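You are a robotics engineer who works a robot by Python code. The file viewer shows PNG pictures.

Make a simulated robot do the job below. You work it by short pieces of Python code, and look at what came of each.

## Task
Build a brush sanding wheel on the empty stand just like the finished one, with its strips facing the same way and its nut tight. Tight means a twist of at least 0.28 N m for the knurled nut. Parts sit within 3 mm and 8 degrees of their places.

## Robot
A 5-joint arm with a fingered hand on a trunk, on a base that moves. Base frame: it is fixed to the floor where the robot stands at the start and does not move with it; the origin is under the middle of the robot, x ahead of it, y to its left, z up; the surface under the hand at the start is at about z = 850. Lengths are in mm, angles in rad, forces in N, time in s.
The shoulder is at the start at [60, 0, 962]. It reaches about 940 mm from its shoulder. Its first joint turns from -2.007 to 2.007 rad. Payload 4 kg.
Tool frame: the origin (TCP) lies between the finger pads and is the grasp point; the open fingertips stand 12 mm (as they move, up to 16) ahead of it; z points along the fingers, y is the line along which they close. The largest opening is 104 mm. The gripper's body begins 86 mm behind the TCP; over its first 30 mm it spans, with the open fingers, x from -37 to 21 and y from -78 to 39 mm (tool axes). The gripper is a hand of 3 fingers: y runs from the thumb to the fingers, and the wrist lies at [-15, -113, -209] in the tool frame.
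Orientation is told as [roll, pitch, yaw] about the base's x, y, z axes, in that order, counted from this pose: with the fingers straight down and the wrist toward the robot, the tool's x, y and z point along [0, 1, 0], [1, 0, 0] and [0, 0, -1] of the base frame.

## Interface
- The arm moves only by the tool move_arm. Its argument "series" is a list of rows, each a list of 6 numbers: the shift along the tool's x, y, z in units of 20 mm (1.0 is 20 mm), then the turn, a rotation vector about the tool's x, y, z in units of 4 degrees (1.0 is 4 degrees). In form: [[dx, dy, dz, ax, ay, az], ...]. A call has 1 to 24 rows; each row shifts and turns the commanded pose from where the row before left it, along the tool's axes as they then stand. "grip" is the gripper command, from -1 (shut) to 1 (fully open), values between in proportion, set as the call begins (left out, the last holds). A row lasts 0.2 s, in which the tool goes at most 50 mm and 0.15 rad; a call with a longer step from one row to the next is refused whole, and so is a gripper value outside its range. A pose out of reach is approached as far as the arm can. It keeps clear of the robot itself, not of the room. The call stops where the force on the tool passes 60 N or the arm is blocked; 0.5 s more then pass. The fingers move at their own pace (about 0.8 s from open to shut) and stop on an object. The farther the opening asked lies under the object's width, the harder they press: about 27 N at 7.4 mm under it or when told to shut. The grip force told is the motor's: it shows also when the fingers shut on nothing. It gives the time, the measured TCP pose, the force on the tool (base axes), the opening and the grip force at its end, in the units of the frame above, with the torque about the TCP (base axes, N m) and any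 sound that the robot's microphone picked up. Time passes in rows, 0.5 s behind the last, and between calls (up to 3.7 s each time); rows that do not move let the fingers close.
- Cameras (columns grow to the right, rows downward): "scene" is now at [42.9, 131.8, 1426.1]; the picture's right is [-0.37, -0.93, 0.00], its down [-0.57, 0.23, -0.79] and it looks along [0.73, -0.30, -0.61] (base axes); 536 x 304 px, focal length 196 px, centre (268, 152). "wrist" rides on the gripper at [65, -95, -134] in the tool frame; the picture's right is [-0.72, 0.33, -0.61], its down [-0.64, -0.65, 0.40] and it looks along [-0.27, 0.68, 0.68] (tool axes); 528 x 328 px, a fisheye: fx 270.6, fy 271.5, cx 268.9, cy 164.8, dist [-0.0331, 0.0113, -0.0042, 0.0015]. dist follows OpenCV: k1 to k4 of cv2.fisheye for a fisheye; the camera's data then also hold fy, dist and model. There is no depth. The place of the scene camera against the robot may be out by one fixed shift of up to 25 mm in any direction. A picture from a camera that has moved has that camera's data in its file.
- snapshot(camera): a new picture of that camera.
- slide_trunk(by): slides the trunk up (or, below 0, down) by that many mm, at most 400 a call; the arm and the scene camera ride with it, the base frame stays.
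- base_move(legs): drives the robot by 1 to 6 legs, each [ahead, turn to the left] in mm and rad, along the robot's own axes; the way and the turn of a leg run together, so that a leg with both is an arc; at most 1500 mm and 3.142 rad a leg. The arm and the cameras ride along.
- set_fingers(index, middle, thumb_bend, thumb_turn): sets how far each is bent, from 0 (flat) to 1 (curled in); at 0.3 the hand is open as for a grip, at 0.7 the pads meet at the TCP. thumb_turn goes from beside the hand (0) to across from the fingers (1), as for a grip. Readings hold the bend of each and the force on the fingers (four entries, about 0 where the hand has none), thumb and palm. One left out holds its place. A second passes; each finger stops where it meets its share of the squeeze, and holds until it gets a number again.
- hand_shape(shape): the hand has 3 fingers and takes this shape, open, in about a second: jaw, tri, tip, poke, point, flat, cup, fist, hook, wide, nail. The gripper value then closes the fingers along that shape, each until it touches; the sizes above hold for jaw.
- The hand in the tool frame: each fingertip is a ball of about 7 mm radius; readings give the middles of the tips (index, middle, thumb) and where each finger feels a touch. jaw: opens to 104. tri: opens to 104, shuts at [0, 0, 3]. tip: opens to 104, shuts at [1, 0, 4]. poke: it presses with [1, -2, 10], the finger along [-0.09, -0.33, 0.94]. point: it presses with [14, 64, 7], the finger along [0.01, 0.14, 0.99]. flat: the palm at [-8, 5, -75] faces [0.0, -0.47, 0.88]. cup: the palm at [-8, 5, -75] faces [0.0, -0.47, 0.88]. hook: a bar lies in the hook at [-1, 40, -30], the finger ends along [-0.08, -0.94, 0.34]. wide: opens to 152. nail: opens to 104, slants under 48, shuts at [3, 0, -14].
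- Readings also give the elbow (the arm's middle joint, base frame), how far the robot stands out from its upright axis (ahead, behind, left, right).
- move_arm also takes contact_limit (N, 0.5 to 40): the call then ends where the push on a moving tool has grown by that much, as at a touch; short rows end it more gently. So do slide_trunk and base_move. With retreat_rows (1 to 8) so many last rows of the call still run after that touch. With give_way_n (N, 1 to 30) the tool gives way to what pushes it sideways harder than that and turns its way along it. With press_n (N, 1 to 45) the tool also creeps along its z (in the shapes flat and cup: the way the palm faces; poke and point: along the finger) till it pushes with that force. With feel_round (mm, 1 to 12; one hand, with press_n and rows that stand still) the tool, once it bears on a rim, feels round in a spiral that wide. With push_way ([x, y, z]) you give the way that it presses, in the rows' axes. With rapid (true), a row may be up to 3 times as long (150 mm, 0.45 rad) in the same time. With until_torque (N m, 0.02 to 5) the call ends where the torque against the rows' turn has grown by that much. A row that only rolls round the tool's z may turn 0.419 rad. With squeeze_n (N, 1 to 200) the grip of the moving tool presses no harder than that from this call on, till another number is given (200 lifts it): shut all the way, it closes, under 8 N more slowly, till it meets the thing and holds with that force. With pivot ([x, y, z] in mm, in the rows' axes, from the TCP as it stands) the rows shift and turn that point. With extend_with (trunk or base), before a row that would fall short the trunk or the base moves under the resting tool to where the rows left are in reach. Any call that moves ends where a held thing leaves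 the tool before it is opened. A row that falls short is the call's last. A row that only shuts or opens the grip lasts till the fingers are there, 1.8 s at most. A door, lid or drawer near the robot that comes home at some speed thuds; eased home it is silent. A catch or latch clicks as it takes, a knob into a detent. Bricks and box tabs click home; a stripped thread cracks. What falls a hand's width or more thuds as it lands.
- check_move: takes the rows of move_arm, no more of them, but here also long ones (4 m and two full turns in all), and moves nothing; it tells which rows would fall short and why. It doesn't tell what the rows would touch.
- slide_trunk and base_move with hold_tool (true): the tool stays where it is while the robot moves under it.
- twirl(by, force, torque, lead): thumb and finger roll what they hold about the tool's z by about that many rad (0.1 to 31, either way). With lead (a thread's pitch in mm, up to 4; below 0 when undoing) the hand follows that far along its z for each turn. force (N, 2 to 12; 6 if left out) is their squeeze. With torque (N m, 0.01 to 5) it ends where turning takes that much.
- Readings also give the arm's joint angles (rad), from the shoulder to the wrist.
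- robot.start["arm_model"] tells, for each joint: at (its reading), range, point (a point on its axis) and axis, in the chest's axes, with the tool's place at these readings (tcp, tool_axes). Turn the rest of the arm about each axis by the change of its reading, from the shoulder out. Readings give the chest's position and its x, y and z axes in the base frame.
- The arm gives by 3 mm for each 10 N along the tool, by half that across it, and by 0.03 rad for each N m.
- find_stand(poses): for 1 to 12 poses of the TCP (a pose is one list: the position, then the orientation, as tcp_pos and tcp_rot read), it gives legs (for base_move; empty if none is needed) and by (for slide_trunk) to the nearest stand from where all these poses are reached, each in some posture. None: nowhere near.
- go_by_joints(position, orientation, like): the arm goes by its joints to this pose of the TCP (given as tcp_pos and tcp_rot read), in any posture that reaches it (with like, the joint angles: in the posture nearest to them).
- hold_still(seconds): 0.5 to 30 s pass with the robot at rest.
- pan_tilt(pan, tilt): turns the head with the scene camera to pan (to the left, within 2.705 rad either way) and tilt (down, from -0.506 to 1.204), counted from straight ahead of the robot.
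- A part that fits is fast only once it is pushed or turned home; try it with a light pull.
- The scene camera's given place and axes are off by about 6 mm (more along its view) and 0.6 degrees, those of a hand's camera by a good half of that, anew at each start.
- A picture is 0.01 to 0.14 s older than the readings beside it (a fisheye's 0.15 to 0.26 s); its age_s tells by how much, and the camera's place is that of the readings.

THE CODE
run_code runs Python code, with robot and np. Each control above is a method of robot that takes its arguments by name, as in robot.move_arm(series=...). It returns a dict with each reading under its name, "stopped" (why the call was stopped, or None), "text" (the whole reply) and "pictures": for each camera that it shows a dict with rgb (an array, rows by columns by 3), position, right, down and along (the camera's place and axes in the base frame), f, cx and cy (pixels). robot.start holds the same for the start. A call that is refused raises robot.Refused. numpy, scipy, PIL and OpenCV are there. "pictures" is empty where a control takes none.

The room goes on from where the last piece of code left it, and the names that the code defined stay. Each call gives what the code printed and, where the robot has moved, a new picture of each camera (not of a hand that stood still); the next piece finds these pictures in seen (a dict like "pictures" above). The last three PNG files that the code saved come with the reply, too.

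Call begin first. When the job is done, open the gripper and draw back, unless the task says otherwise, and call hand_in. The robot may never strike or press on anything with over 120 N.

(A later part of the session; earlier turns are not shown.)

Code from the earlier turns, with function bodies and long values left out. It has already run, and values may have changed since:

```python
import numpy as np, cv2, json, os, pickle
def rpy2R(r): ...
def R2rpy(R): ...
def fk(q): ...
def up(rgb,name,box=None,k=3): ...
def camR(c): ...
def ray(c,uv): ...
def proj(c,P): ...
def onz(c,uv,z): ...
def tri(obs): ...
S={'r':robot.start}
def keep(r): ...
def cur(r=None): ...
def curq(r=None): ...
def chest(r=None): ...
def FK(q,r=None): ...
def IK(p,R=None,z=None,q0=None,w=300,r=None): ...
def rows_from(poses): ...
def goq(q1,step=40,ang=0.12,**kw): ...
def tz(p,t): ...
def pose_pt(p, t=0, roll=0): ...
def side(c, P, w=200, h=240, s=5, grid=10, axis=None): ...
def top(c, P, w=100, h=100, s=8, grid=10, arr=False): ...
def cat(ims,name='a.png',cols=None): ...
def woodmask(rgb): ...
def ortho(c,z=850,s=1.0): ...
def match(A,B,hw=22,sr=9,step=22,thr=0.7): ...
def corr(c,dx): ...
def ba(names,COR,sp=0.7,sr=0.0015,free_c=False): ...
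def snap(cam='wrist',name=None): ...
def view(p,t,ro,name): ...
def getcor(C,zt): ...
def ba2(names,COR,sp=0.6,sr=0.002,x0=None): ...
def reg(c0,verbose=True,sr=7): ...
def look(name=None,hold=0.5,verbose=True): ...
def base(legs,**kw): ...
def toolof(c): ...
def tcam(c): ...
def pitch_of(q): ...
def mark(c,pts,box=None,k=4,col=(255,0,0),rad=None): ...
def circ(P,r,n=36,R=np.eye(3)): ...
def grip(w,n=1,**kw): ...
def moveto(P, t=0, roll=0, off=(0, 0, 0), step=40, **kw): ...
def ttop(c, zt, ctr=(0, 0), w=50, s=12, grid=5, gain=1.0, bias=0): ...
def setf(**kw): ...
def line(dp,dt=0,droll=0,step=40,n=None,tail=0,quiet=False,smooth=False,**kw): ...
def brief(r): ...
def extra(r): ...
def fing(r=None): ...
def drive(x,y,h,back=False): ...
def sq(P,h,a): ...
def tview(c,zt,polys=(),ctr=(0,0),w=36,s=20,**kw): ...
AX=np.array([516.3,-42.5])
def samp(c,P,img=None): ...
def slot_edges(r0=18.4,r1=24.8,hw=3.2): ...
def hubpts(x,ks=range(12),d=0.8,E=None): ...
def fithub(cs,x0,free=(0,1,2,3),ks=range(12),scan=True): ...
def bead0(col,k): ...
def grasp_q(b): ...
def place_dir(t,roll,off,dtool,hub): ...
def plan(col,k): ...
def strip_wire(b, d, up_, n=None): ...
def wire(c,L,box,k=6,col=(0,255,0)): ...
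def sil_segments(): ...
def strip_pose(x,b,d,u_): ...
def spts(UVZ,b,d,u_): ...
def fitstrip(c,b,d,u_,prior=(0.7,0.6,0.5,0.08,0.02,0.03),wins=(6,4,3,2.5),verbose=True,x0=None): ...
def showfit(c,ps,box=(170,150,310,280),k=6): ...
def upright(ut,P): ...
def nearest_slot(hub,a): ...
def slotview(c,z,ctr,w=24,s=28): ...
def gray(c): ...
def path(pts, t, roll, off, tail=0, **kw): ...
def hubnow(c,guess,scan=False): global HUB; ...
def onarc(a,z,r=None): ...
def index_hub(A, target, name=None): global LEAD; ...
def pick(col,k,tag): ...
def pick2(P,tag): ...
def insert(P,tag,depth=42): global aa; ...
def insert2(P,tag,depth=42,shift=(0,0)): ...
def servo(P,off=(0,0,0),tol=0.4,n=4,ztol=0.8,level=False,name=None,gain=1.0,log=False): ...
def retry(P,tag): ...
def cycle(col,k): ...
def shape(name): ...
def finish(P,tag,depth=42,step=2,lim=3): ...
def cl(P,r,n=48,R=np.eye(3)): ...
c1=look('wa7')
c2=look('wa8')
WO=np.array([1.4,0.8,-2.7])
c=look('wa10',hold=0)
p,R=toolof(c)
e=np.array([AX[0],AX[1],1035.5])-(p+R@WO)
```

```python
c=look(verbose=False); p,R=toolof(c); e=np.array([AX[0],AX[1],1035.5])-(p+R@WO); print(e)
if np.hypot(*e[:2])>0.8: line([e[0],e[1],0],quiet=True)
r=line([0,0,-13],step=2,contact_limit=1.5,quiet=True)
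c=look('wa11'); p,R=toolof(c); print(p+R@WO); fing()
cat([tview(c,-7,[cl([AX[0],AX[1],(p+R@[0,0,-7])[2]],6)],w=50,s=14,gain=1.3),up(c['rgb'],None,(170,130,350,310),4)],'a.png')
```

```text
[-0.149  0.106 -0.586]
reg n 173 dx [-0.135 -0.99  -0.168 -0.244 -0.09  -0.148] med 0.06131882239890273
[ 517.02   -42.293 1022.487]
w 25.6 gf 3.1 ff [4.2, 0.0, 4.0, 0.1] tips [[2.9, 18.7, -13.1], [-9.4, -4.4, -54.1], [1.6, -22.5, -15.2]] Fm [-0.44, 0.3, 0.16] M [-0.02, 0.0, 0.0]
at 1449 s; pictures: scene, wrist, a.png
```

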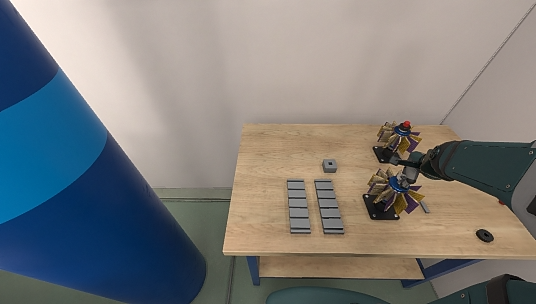

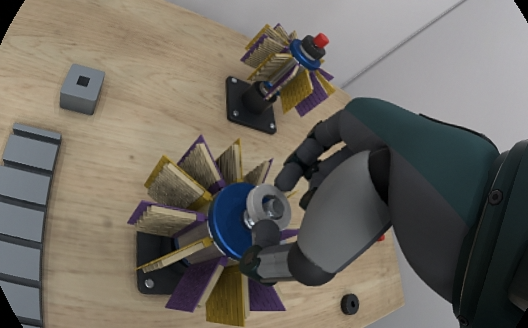

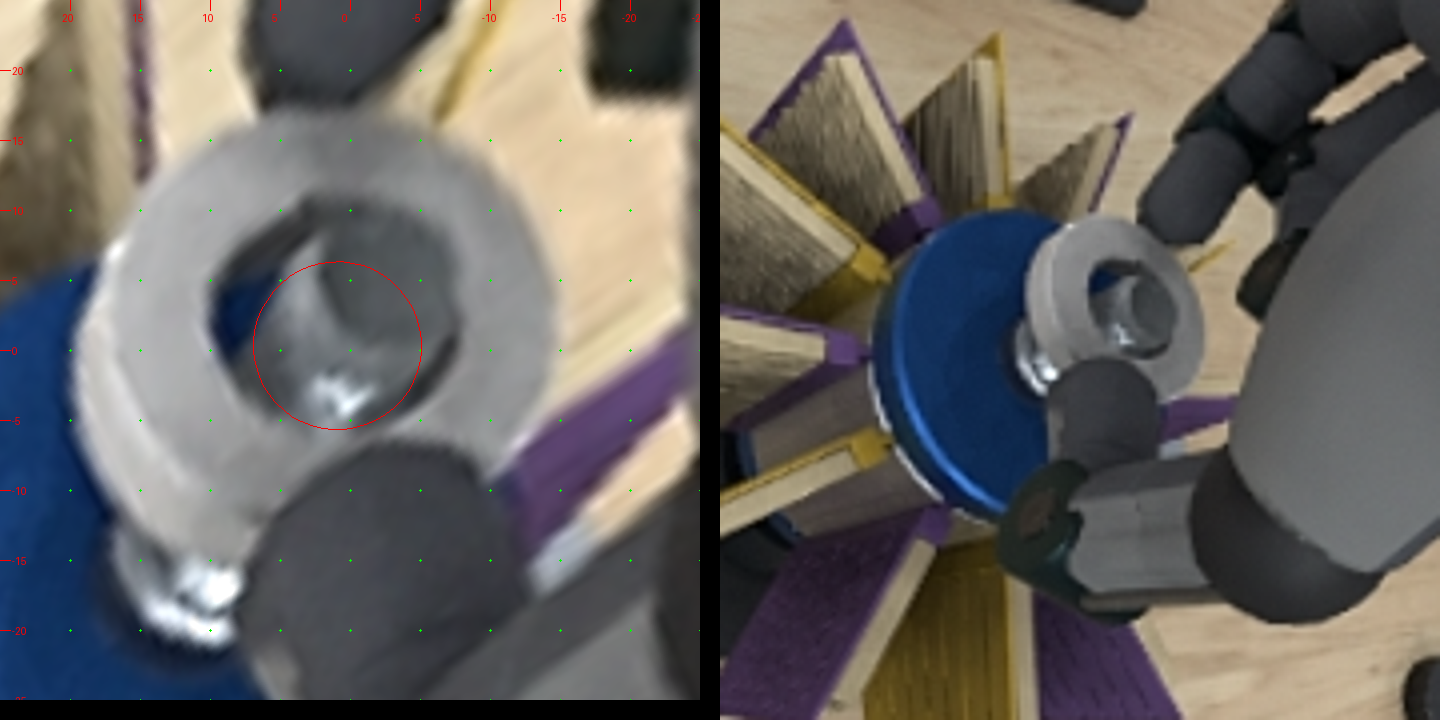

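```python
WO=np.array([1.6,1.6,-3.3])
c=servo([AX[0],AX[1],1020],off=WO,tol=0.4,ztol=1.5,n=4,gain=0.7)
r=line([0,0,-11],step=1.5,contact_limit=1.5,quiet=True)
c=look('wa12'); p,R=toolof(c); print(p+R@WO); fing()
cat([tview(c,-7.5,[cl([AX[0],AX[1],(p+R@[0,0,-7.5])[2]],6)],w=50,s=14,gain=1.3),up(c['rgb'],None,(170,130,350,310),4)],'a.png')
```

```text
servo err [ 0.339  0.202 -0.158] it 3 nreg 169 rpy [-0.001 -0.011 -0.474]
reg n 163 dx [ 0.131 -0.783  0.428  0.051 -0.157  0.143] med 0.060871610931584996
[ 516.268  -42.395 1008.453]
w 25.6 gf 2.9 ff [4.5, 0.0, 3.6, 0.0] tips [[2.4, 20.2, -12.6], [-9.4, -4.4, -54.1], [1.6, -22.5, -15.2]] Fm [0.83, -0.35, -0.08] M [0.01, 0.02, -0.01]
at 1454 s; pictures: scene, wrist, a.png
```

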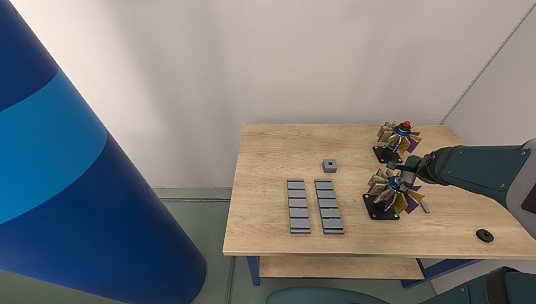

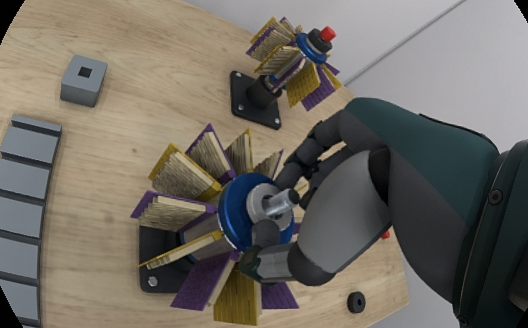

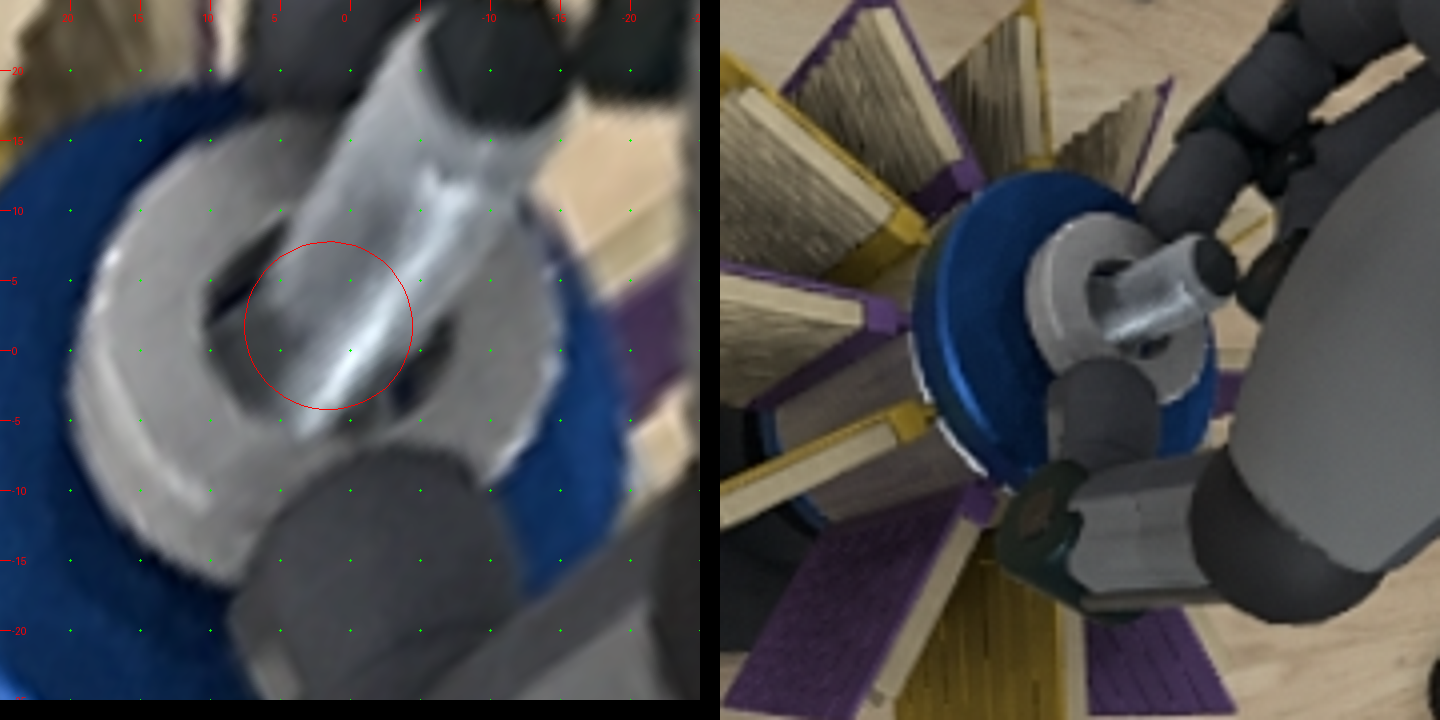

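```python
r=line([0,0,-6],step=1,contact_limit=1.5,quiet=True)
c=look('wa13'); p,R=toolof(c); print(p+R@WO); fing(); print(S['r'].get('touch'))
cat([tview(c,-7.5,[cl([AX[0],AX[1],(p+R@[0,0,-7.5])[2]],6)],w=50,s=14,gain=1.3),up(c['rgb'],None,(170,130,350,310),4)],'a.png')
```

```text
t 1455.9 pos [513.9, -43.4, 1002.0] rot [0.0, -0.014, -0.472] F [-0.6, -0.1, 0.5] M [-0.03, 0.0, -0.01] w 25.4 gf 3.3 stop stopped in row 6: the force on the tool changed by as much as was aske
reg n 166 dx [ 0.257 -0.411 -0.249 -0.052 -0.307 -0.01 ] med 0.06231931295334548
[ 516.481  -42.451 1005.634]
w 25.4 gf 3.1 ff [4.7, 0.0, 4.0, 0.0] tips [[2.4, 20.2, -12.6], [-9.4, -4.4, -54.1], [1.6, -22.5, -15.2]] Fm [0.33, -0.03, 0.64] M [0.02, -0.01, 0.01]
[[2.6, 15.7, -8.0], None, [1.1, -17.0, -9.1]]
at 1456 s; pictures: scene, wrist, a.png
```

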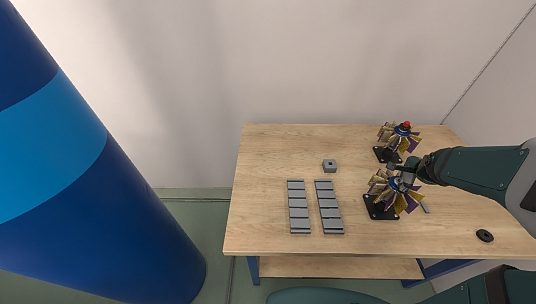

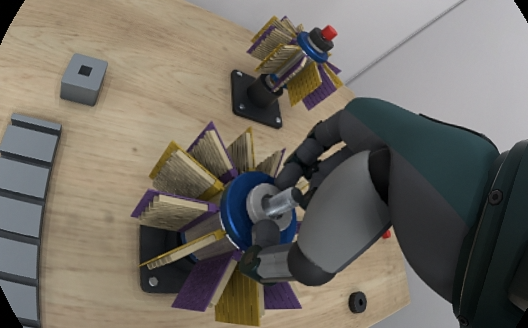

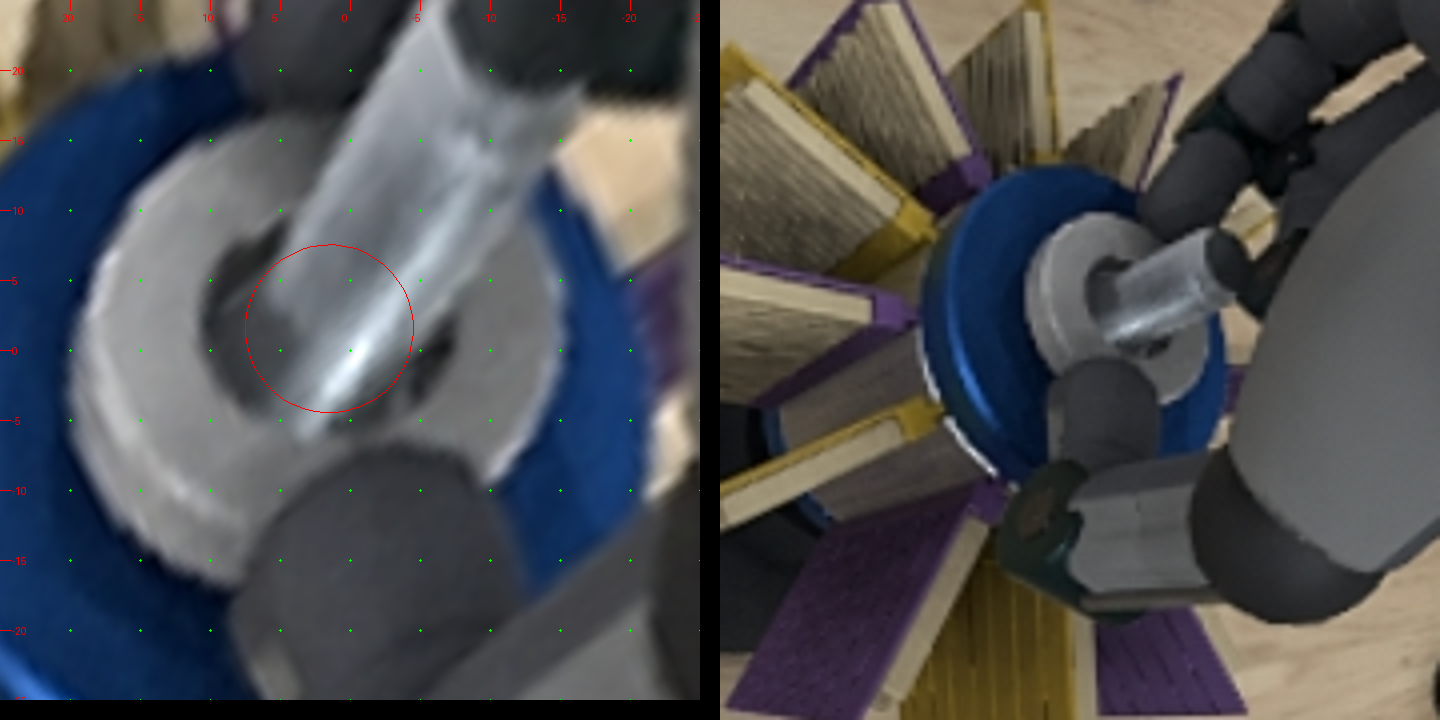

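```python
p,R=toolof(c); d=R@np.array([-0.4,-0.2,0])
r=line([d[0],d[1],-3],step=0.75,contact_limit=2.5,quiet=True)
c=look('wa14'); p,R=toolof(c); print(p+R@WO); fing()
cat([tview(c,-7.5,[cl([AX[0],AX[1],(p+R@[0,0,-7.5])[2]],6)],w=50,s=14,gain=1.3),up(c['rgb'],None,(170,130,350,310),4)],'a.png')
```

```text
t 1457.9 pos [514.0, -43.7, 1001.5] rot [-0.001, -0.014, -0.474] F [0.1, -0.4, 0.8] M [0.01, 0.02, -0.02] w 25.5 gf 5.0 stop stopped in row 5: the force on the tool changed by as much as was aske
reg n 159 dx [ 0.769 -1.634 -0.439 -0.056 -0.105  0.044] med 0.06195874028347958
[ 516.614  -42.812 1005.084]
w 26.0 gf 2.9 ff [5.3, 0.1, 4.2, 0.0] tips [[2.2, 19.7, -14.2], [-8.8, -3.9, -54.1], [1.5, -21.6, -14.6]] Fm [0.22, -0.64, 0.01] M [-0.03, -0.04, -0.01]
at 1458 s; pictures: scene, wrist, a.png
```

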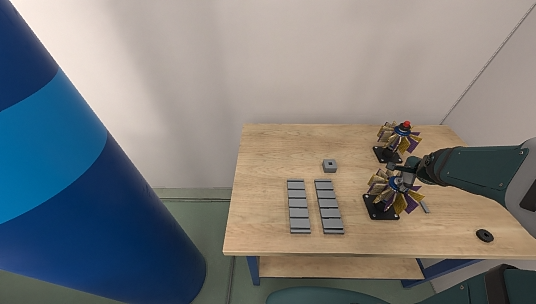

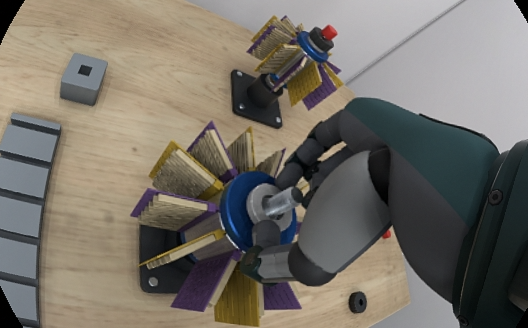

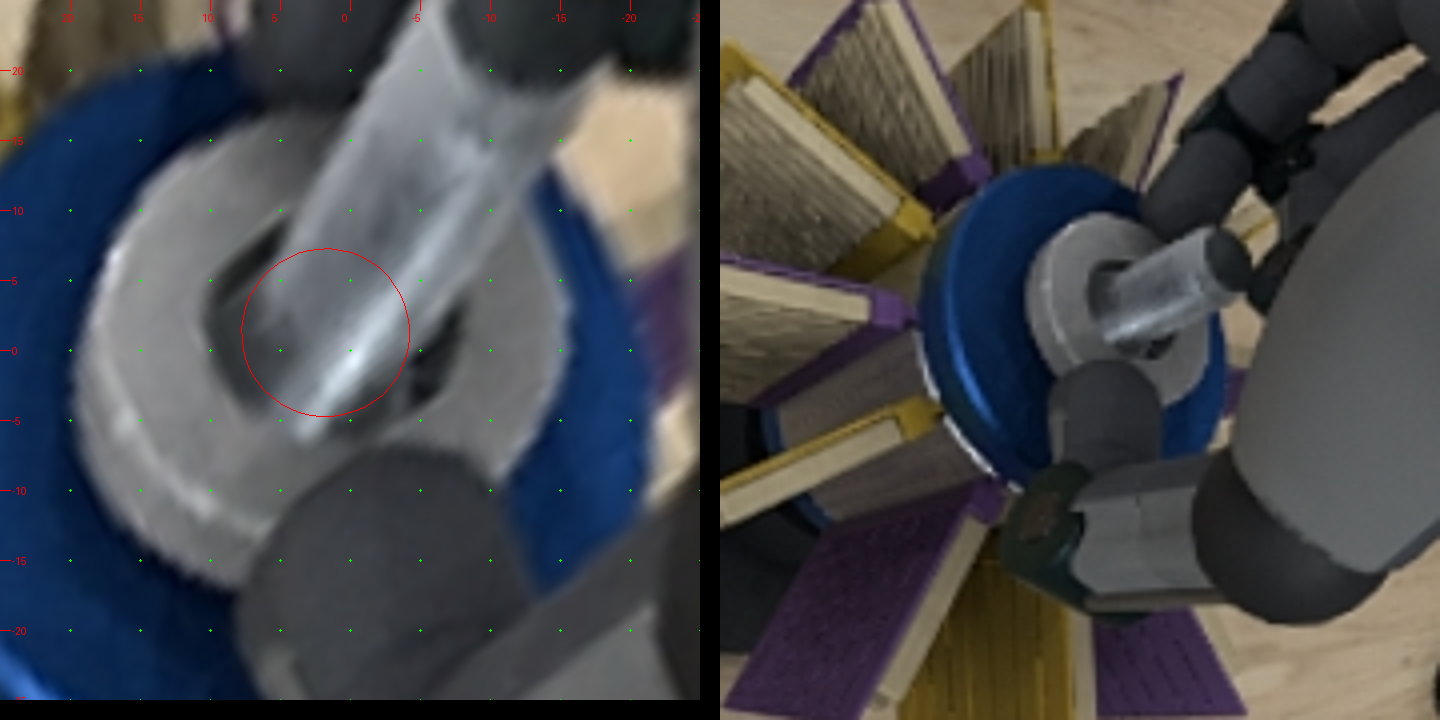

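```python
WO=np.array([2.0,-0.2,-5.5])
line([0,0,1.5],quiet=True)
c=servo([AX[0],AX[1],1009],off=WO,tol=0.3,ztol=1.0,n=6,gain=0.7)
r=line([0,0,-6.5],step=0.75,contact_limit=2.0,quiet=True)
c=look('wa15'); p,R=toolof(c); print(p+R@WO); fing();print(S['r'].get('touch'))
cat([tview(c,-10,[cl([AX[0],AX[1],(p+R@[0,0,-10])[2]],6)],w=50,s=14,gain=1.3),up(c['rgb'],None,(170,130,350,310),4)],'a.png')
```

```text
servo err [ 0.122 -0.126  0.074] it 1 nreg 162 rpy [-0.001 -0.012 -0.474]
t 1462.4 pos [516.3, -43.5, 1000.1] rot [0.0, -0.014, -0.474] F [0.5, -1.4, 0.0] M [-0.01, 0.0, 0.0] w 25.4 gf 3.9 stop stopped in row 7: the force on the tool changed by as much as was aske
reg n 161 dx [-0.118 -0.584 -0.727 -0.026 -0.317 -0.017] med 0.06322679204276938
[ 516.246  -42.243 1005.754]
w 25.5 gf 3.1 ff [5.0, 0.3, 4.6, 0.1] tips [[1.1, 19.7, -12.9], [-9.0, -2.7, -54.7], [1.8, -21.9, -14.1]] Fm [0.13, -0.44, -0.02] M [0.01, 0.0, -0.01]
[[2.3, 15.1, -7.6], None, [0.9, -16.9, -8.7]]
at 1463 s; pictures: scene, wrist, a.png
```

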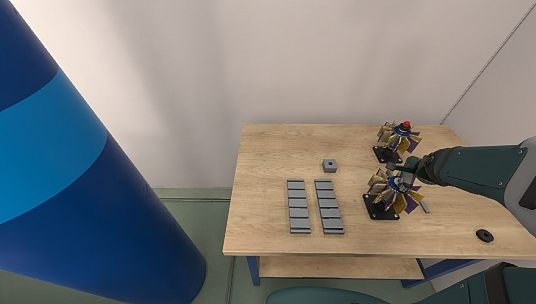

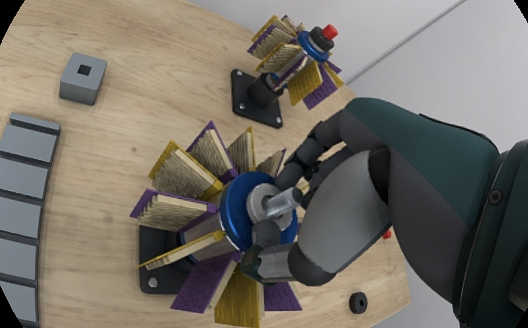

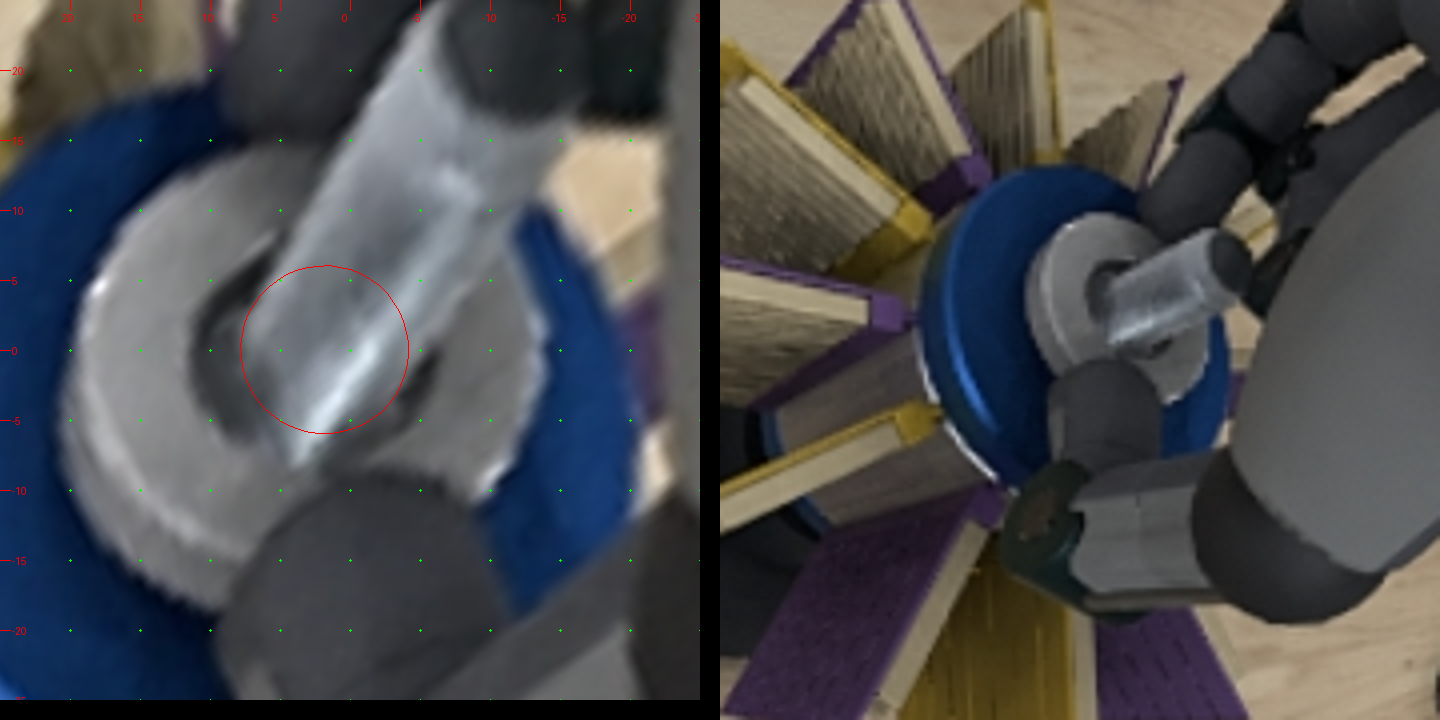

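```python
grip(36,n=3); fing()
r=line([0,0,50],step=8,contact_limit=3,quiet=True)
c=look('wa16')
moveto([AX[0]+10,AX[1]-50,1055],step=20,smooth=True,quiet=True)
c2=look('wa17')
cat([wire(c,[cl([AX[0],AX[1],1006.5],16),cl([AX[0],AX[1],1001.9],29)],(160,170,280,290),6),wire(c2,[cl([AX[0],AX[1],1006.5],16),cl([AX[0],AX[1],1001.9],29)],(90,170,210,290),6)],'a.png')
```

```text
w 35.5 gf 0.1 ff [0.1, 1.5, 0.0, 0.0] tips [[0.5, 24.7, -13.1], [-9.5, -4.1, -51.5], [0.6, -25.9, -15.5]] Fm [-0.04, -0.46, 0.37] M [0.02, -0.03, 0.02]
reg n 194 dx [ 0.907 -0.462 -0.927  0.112 -0.199  0.135] med 0.06215697649615493
reg n 211 dx [ 0.19  -1.07  -1.105 -0.017 -0.251  0.122] med 0.07141187173107255
at 1469 s; pictures: scene, wrist, a.png
```

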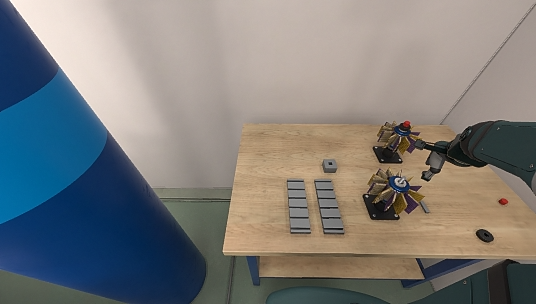

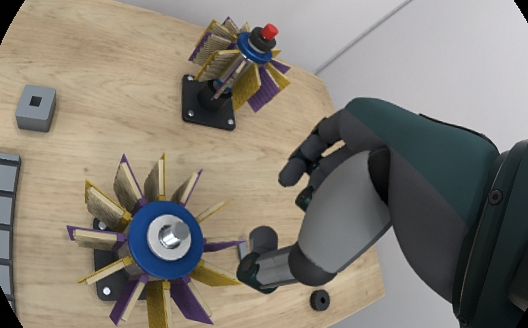

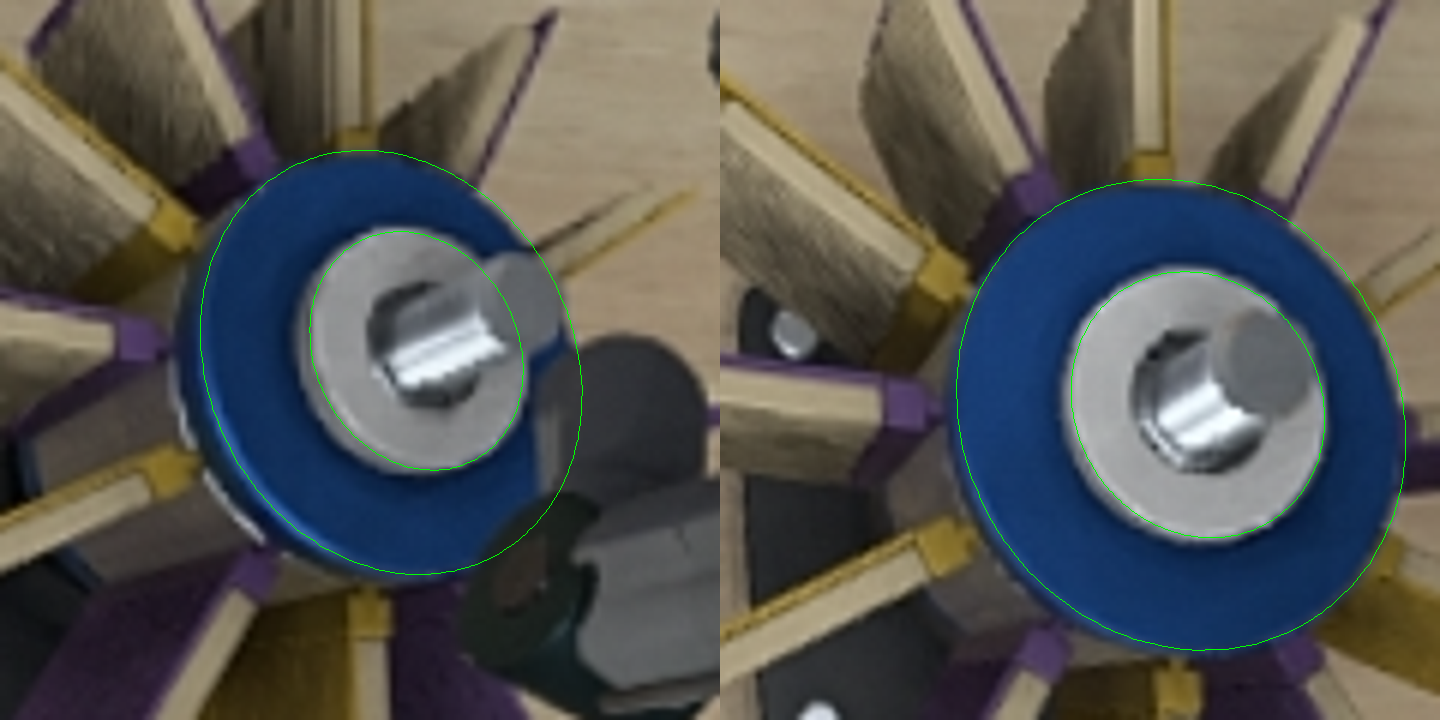

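```python
line([0,0,30],step=15,quiet=True)
moveto([470,-330,1090],step=30,smooth=True,quiet=True)
keep(robot.hand_shape(shape='tip')); keep(robot.hold_still(seconds=1.5)); fing()
moveto([400,-375,950],step=25,smooth=True,quiet=True)
c=look('nu0')
moveto([470,-395,900],step=20,smooth=True,quiet=True)
c1=look('nu1')
NU=np.array([442.5,-348,865.])
cat([top(c,NU,70,70,9,grid=5),top(c1,NU,70,70,9,grid=5)],'a.png')
```

```text
w 96.1 gf 0.0 ff [0.1, 0.1, 0.0, 0.0] tips [[0.0, 56.7, 2.8], [-8.4, -4.4, -46.5], [0.1, -59.8, 2.1]] Fm [0.0, -0.04, -0.1] M [-0.02, -0.03, -0.01]
reg n 239 dx [ 0.661 -0.088 -0.591 -0.07  -0.295  0.076] med 0.07400145394191782
reg n 190 dx [-0.206  0.644  0.442 -0.274 -0.187 -0.032] med 0.045141071467639904
at 1484 s; pictures: scene, wrist, a.png
```

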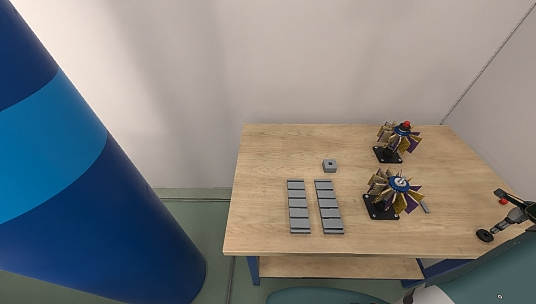

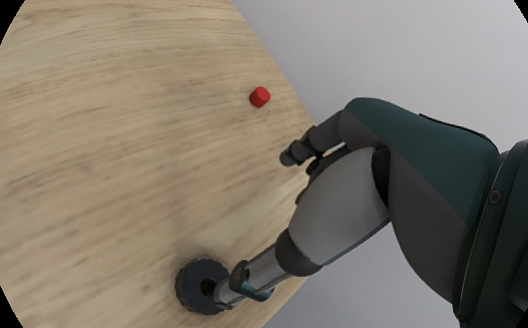

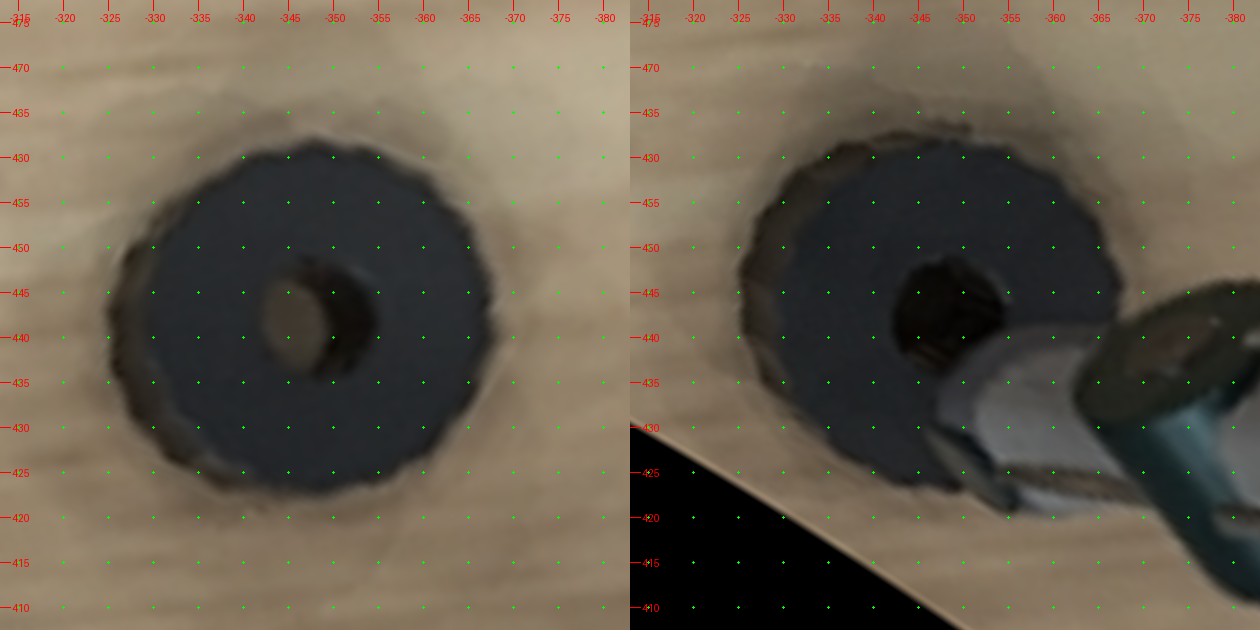

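```python
NU=np.array([442.3,-348.3,865.])
moveto([NU[0],NU[1],900],step=15,smooth=True,quiet=True,grip=52/52-1); keep(robot.hold_still(seconds=0.6)); fing()
line([0,0,-18],step=6,quiet=True)
c=servo([NU[0],NU[1],880],tol=0.35,ztol=1.2,n=8,gain=0.6,name='nu2'); fing()
r=line([0,0,-15],step=3,contact_limit=2,quiet=True)
c=servo([NU[0],NU[1],863],tol=0.35,ztol=0.6,n=8,gain=0.6,name='nu3'); fing()
p,R=toolof(c)
cat([ttop(c,(R.T@(NU-p))[2],w=80,s=9,gain=1.8),wire(c,[cl(NU,19.5),cl(NU,6.25),cl(NU-[0,0,14.4],19.5)],(170,130,350,310),4)],'a.png')
```

```text
w 51.3 gf 0.1 ff [0.0, 0.0, 0.0, 0.0] tips [[0.0, 31.9, 4.0], [-8.4, -4.4, -46.5], [-0.5, -34.0, 3.0]] Fm [-0.26, -0.01, 0.05] M [0.01, -0.01, 0.0]
servo err [-0.255 -0.039 -0.094] it 2 nreg 176 rpy [ 0.002 -0.003 -1.03 ]
w 51.3 gf 0.1 ff [0.0, 0.0, 0.1, 0.0] tips [[0.0, 31.9, 4.0], [-8.4, -4.4, -46.5], [-0.5, -34.0, 3.0]] Fm [0.11, 0.23, 0.35] M [0.04, 0.02, 0.02]
servo err [-0.223  0.118 -0.411] it 1 nreg 155 rpy [ 0.002 -0.003 -1.03 ]
w 51.3 gf 0.0 ff [0.0, 0.0, 0.1, 0.1] tips [[0.0, 31.9, 4.0], [-8.4, -4.4, -46.5], [-0.5, -34.0, 3.0]] Fm [0.33, -0.31, 0.21] M [0.02, 0.01, -0.03]
at 1495 s; pictures: scene, wrist, a.png
```

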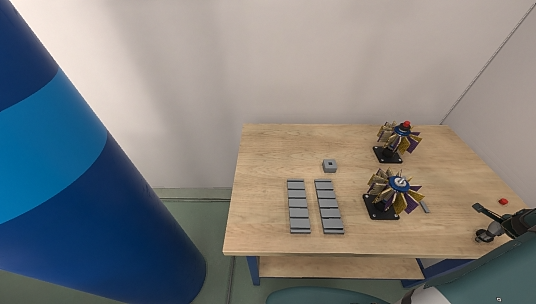

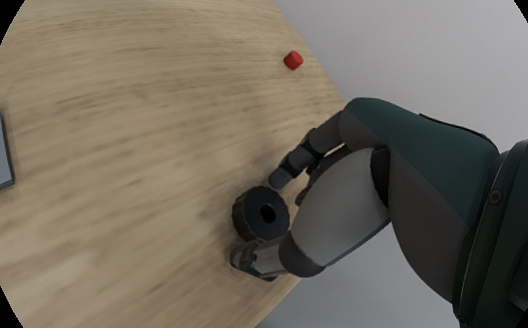

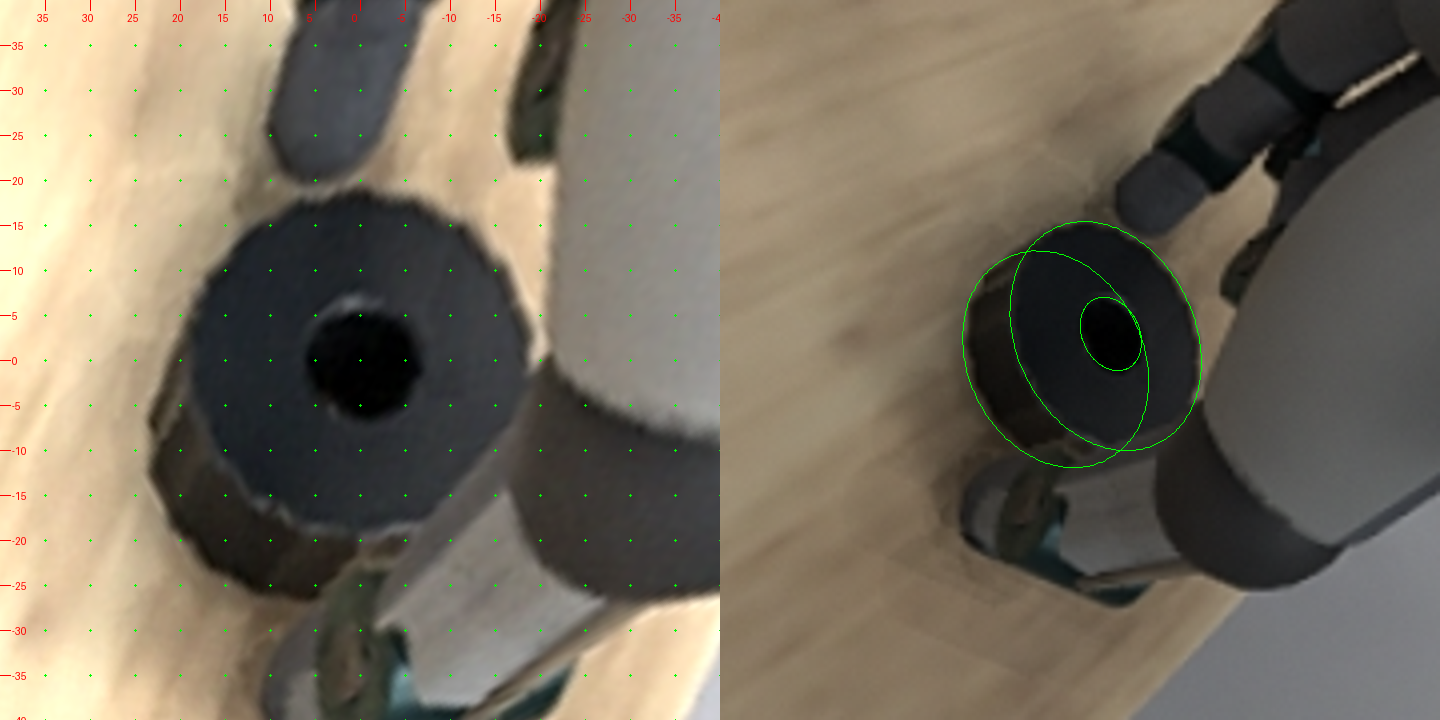

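```python
line([0,0,-0.8],quiet=True)
grip(0,n=4,squeeze_n=6); keep(robot.hold_still(seconds=1)); fing(); print(S['r'].get('touch'))
c0=look('nu4'); p,R=toolof(c0); zt=(R.T@(NU-p))[2]; print(R.T@(NU-p))
line([0,0,15],step=5,quiet=True); c1=look('nu5'); fing()
keep(robot.hold_still(seconds=5)); c2=look('nu6'); fing(); print(S['r'].get('touch'))
cat([ttop(k,zt,w=60,s=10,gain=2) for k in (c0,c1,c2)],'a.png')
```

```text
w 35.2 gf 5.2 ff [5.7, 0.0, 5.8, 0.1] tips [[-0.5, 23.3, 3.5], [-9.3, -1.5, -59.1], [0.4, -27.0, 2.6]] Fm [-0.19, 0.15, -0.12] M [0.02, 0.05, -0.03]
[[-0.4, 17.7, 2.5], None, [0.5, -22.1, 3.3]]
reg n 155 dx [-1.115 -1.376 -0.222 -0.109 -0.279  0.031] med 0.06918877619401087
[-0.092 -0.266 -2.658]
reg n 171 dx [ 1.167 -1.033 -0.435 -0.193 -0.139  0.028] med 0.07225367629388302
w 34.7 gf 5.6 ff [5.7, 0.0, 5.7, 0.0] tips [[-0.5, 23.3, 3.5], [-9.3, -1.5, -59.1], [0.4, -27.0, 2.6]] Fm [0.56, 0.02, -0.71] M [-0.01, -0.02, 0.01]
reg n 174 dx [ 1.17  -1.14  -0.512 -0.222 -0.149  0.007] med 0.07095412270629708
w 34.7 gf 6.5 ff [5.7, 0.0, 5.7, 0.0] tips [[-0.5, 23.3, 3.5], [-9.3, -1.5, -59.1], [0.4, -27.0, 2.6]] Fm [-0.15, -0.33, -0.27] M [-0.01, 0.0, -0.02]
[[-0.5, 18.2, 4.8], None, [0.0, -22.0, 3.5]]
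at 1506 s; pictures: scene, wrist, a.png
```

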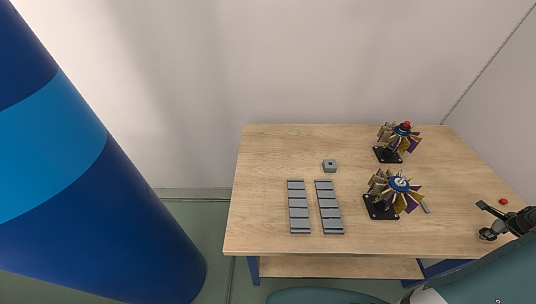

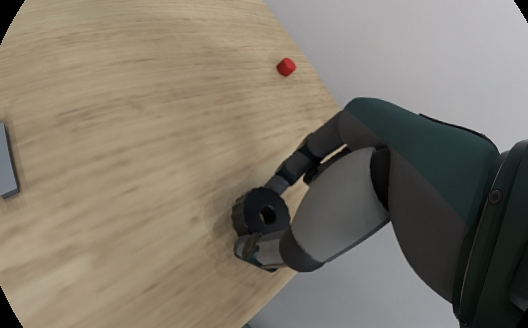

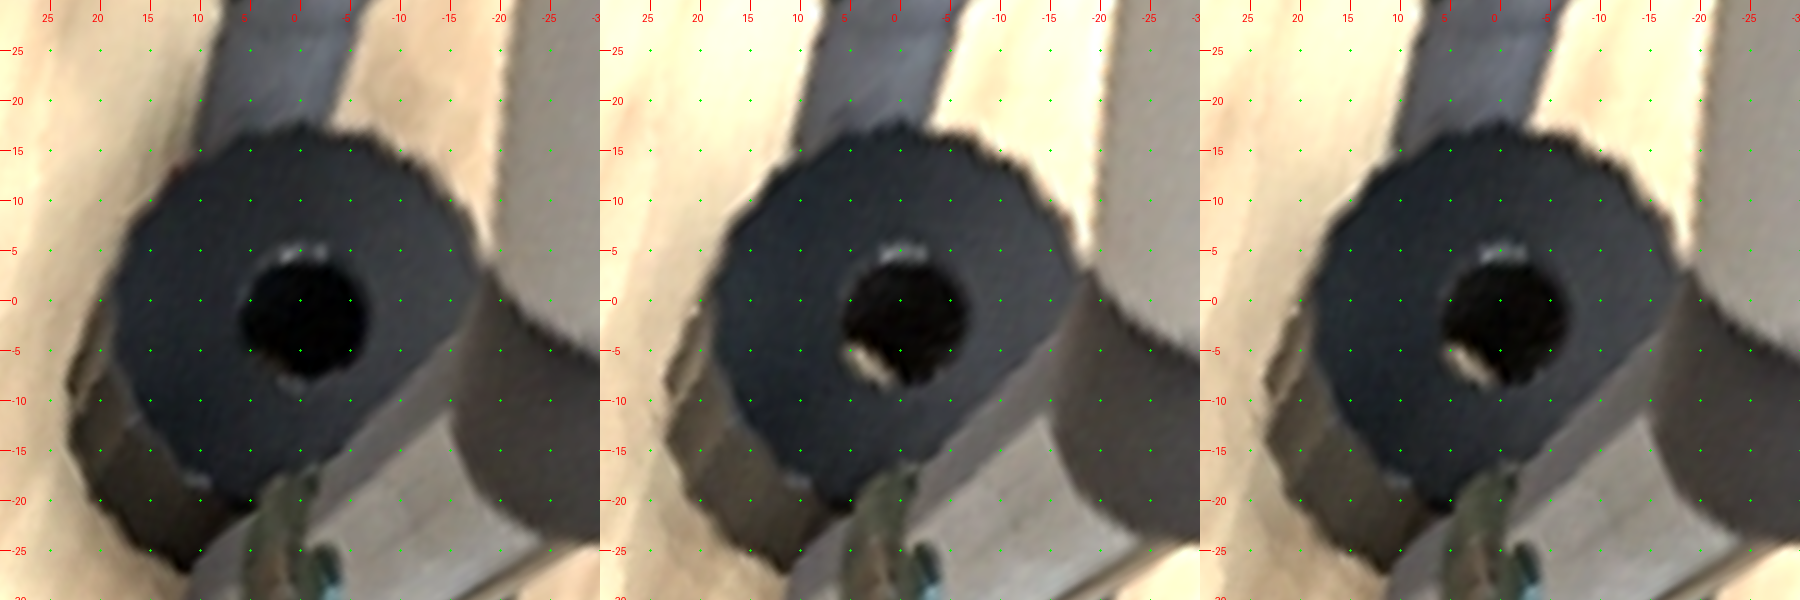

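```python
NO=np.array([-0.2,-1.9,11.75])
line([0,0,205],step=22,smooth=True,quiet=True)
moveto([AX[0],AX[1],1065],off=NO,step=22,smooth=True,quiet=True); fing()
c0=look('nu7')
moveto([AX[0],AX[1],1040],off=NO,step=10,smooth=True,quiet=True)
c=servo([AX[0],AX[1],1035.5],off=NO,tol=0.22,ztol=0.9,n=14,gain=0.6,name='nu8'); fing()
p,R=toolof(c)
cat([ttop(c0,zt,w=60,s=10,gain=1.6),tview(c,zt,[cl([AX[0],AX[1],(p+R@[0,0,zt])[2]],6.25),cl([AX[0],AX[1],(p+R@[0,0,zt])[2]],19.3)],w=60,s=10,gain=1.6)],'a.png')
```

```text
w 34.7 gf 6.4 ff [5.6, 0.0, 5.6, 0.0] tips [[-0.5, 23.3, 3.5], [-9.3, -1.5, -59.1], [0.4, -27.0, 2.6]] Fm None M [0.02, -0.01, -0.02]
reg n 234 dx [ 0.061  0.123 -1.14  -0.165 -0.379 -0.153] med 0.06159427628167791
servo err [ 0.021 -0.171 -0.422] it 1 nreg 208 rpy [ 0.003 -0.001 -0.472]
w 34.7 gf 5.8 ff [5.6, 0.1, 5.6, 0.0] tips [[-0.5, 23.3, 3.5], [-9.3, -1.5, -59.1], [0.4, -27.0, 2.6]] Fm [-0.1, 0.25, -0.43] M [-0.02, -0.02, 0.01]
at 1517 s; pictures: scene, wrist, a.png
```

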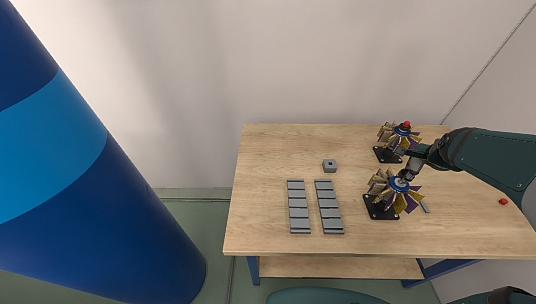

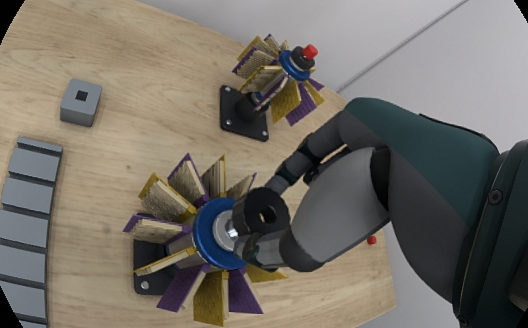

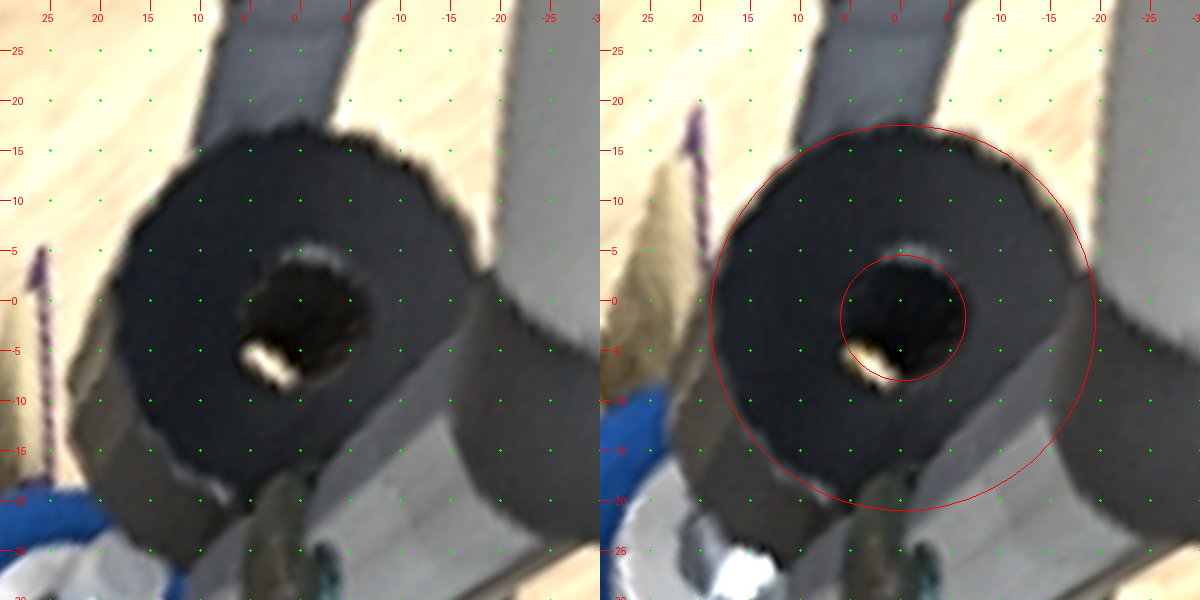

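```python
r=line([0,0,-12],step=0.75,contact_limit=2.5,quiet=True); print(r['text'])
c=look('nu9'); p,R=toolof(c); print(p+R@NO); fing()
cat([tview(c,zt,[cl([AX[0],AX[1],(p+R@[0,0,zt])[2]],6.25),cl([AX[0],AX[1],(p+R@[0,0,zt])[2]],19.3)],w=60,s=12,gain=1.6),up(c['rgb'],None,(170,130,350,310),4)],'a.png')
```

```text
time_s: 1520.7
tcp_pos: [517.8, -42.2, 1035.3]
tcp_rot: [0.001, -0.004, -0.473]
contact_force: [-0.5, -1.0, -0.6]
moment: [0.0, 0.02, -0.01]
gripper_width: 34.7
gripper_force: 6.1
shape: tip
bend: [0.58, 1.0, 0.56, 1.0]
finger forces: [5.7, 0.1, 0.0, 0.0, 5.6, 0.0]
fingertips: [[-0.5, 23.3, 3.5], [-9.3, -1.5, -59.1], [0.4, -27.0, 2.6]]
touch: [[0.1, 17.7, 3.8], -, [0.0, -21.8, 2.9]]
joint angles: [0.473, -0.12, 0.0, 2.283, 0.0, 0.33, 0.003]
elbow: [128.3, 138.6, 1409.5]
joints allow a turn about the tool's z of: [0.0, 0.0]
trunk travel left (down, up): [-584.0, 406.0]
robot x, y, heading: [70.6, 133.0, 0.003]
stands out: [494.0, 286.0, 326.0, 326.0]
chest position: [72.3, 135.9, 1070.3]
chest axes: [[1.0, 0.0031, -0.0001], [-0.0031, 1.0, 0.0], [0.0001, 0.0, 1.0]]
head pan, tilt: [0.101, 0.801]
reg n 193 dx [ 0.457 -0.039  0.019 -0.187 -0.261 -0.014] med 0.05735226473174748
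[ 516.178  -41.678 1024.642]
w 34.7 gf 5.8 ff [5.7, 0.1, 5.6, 0.0] tips [[-0.5, 23.3, 3.5], [-9.3, -1.5, -59.1], [0.4, -27.0, 2.6]] Fm [0.03, -0.1, -0.53] M [0.02, 0.02, 0.03]
at 1521 s; pictures: scene, wrist, a.png
```

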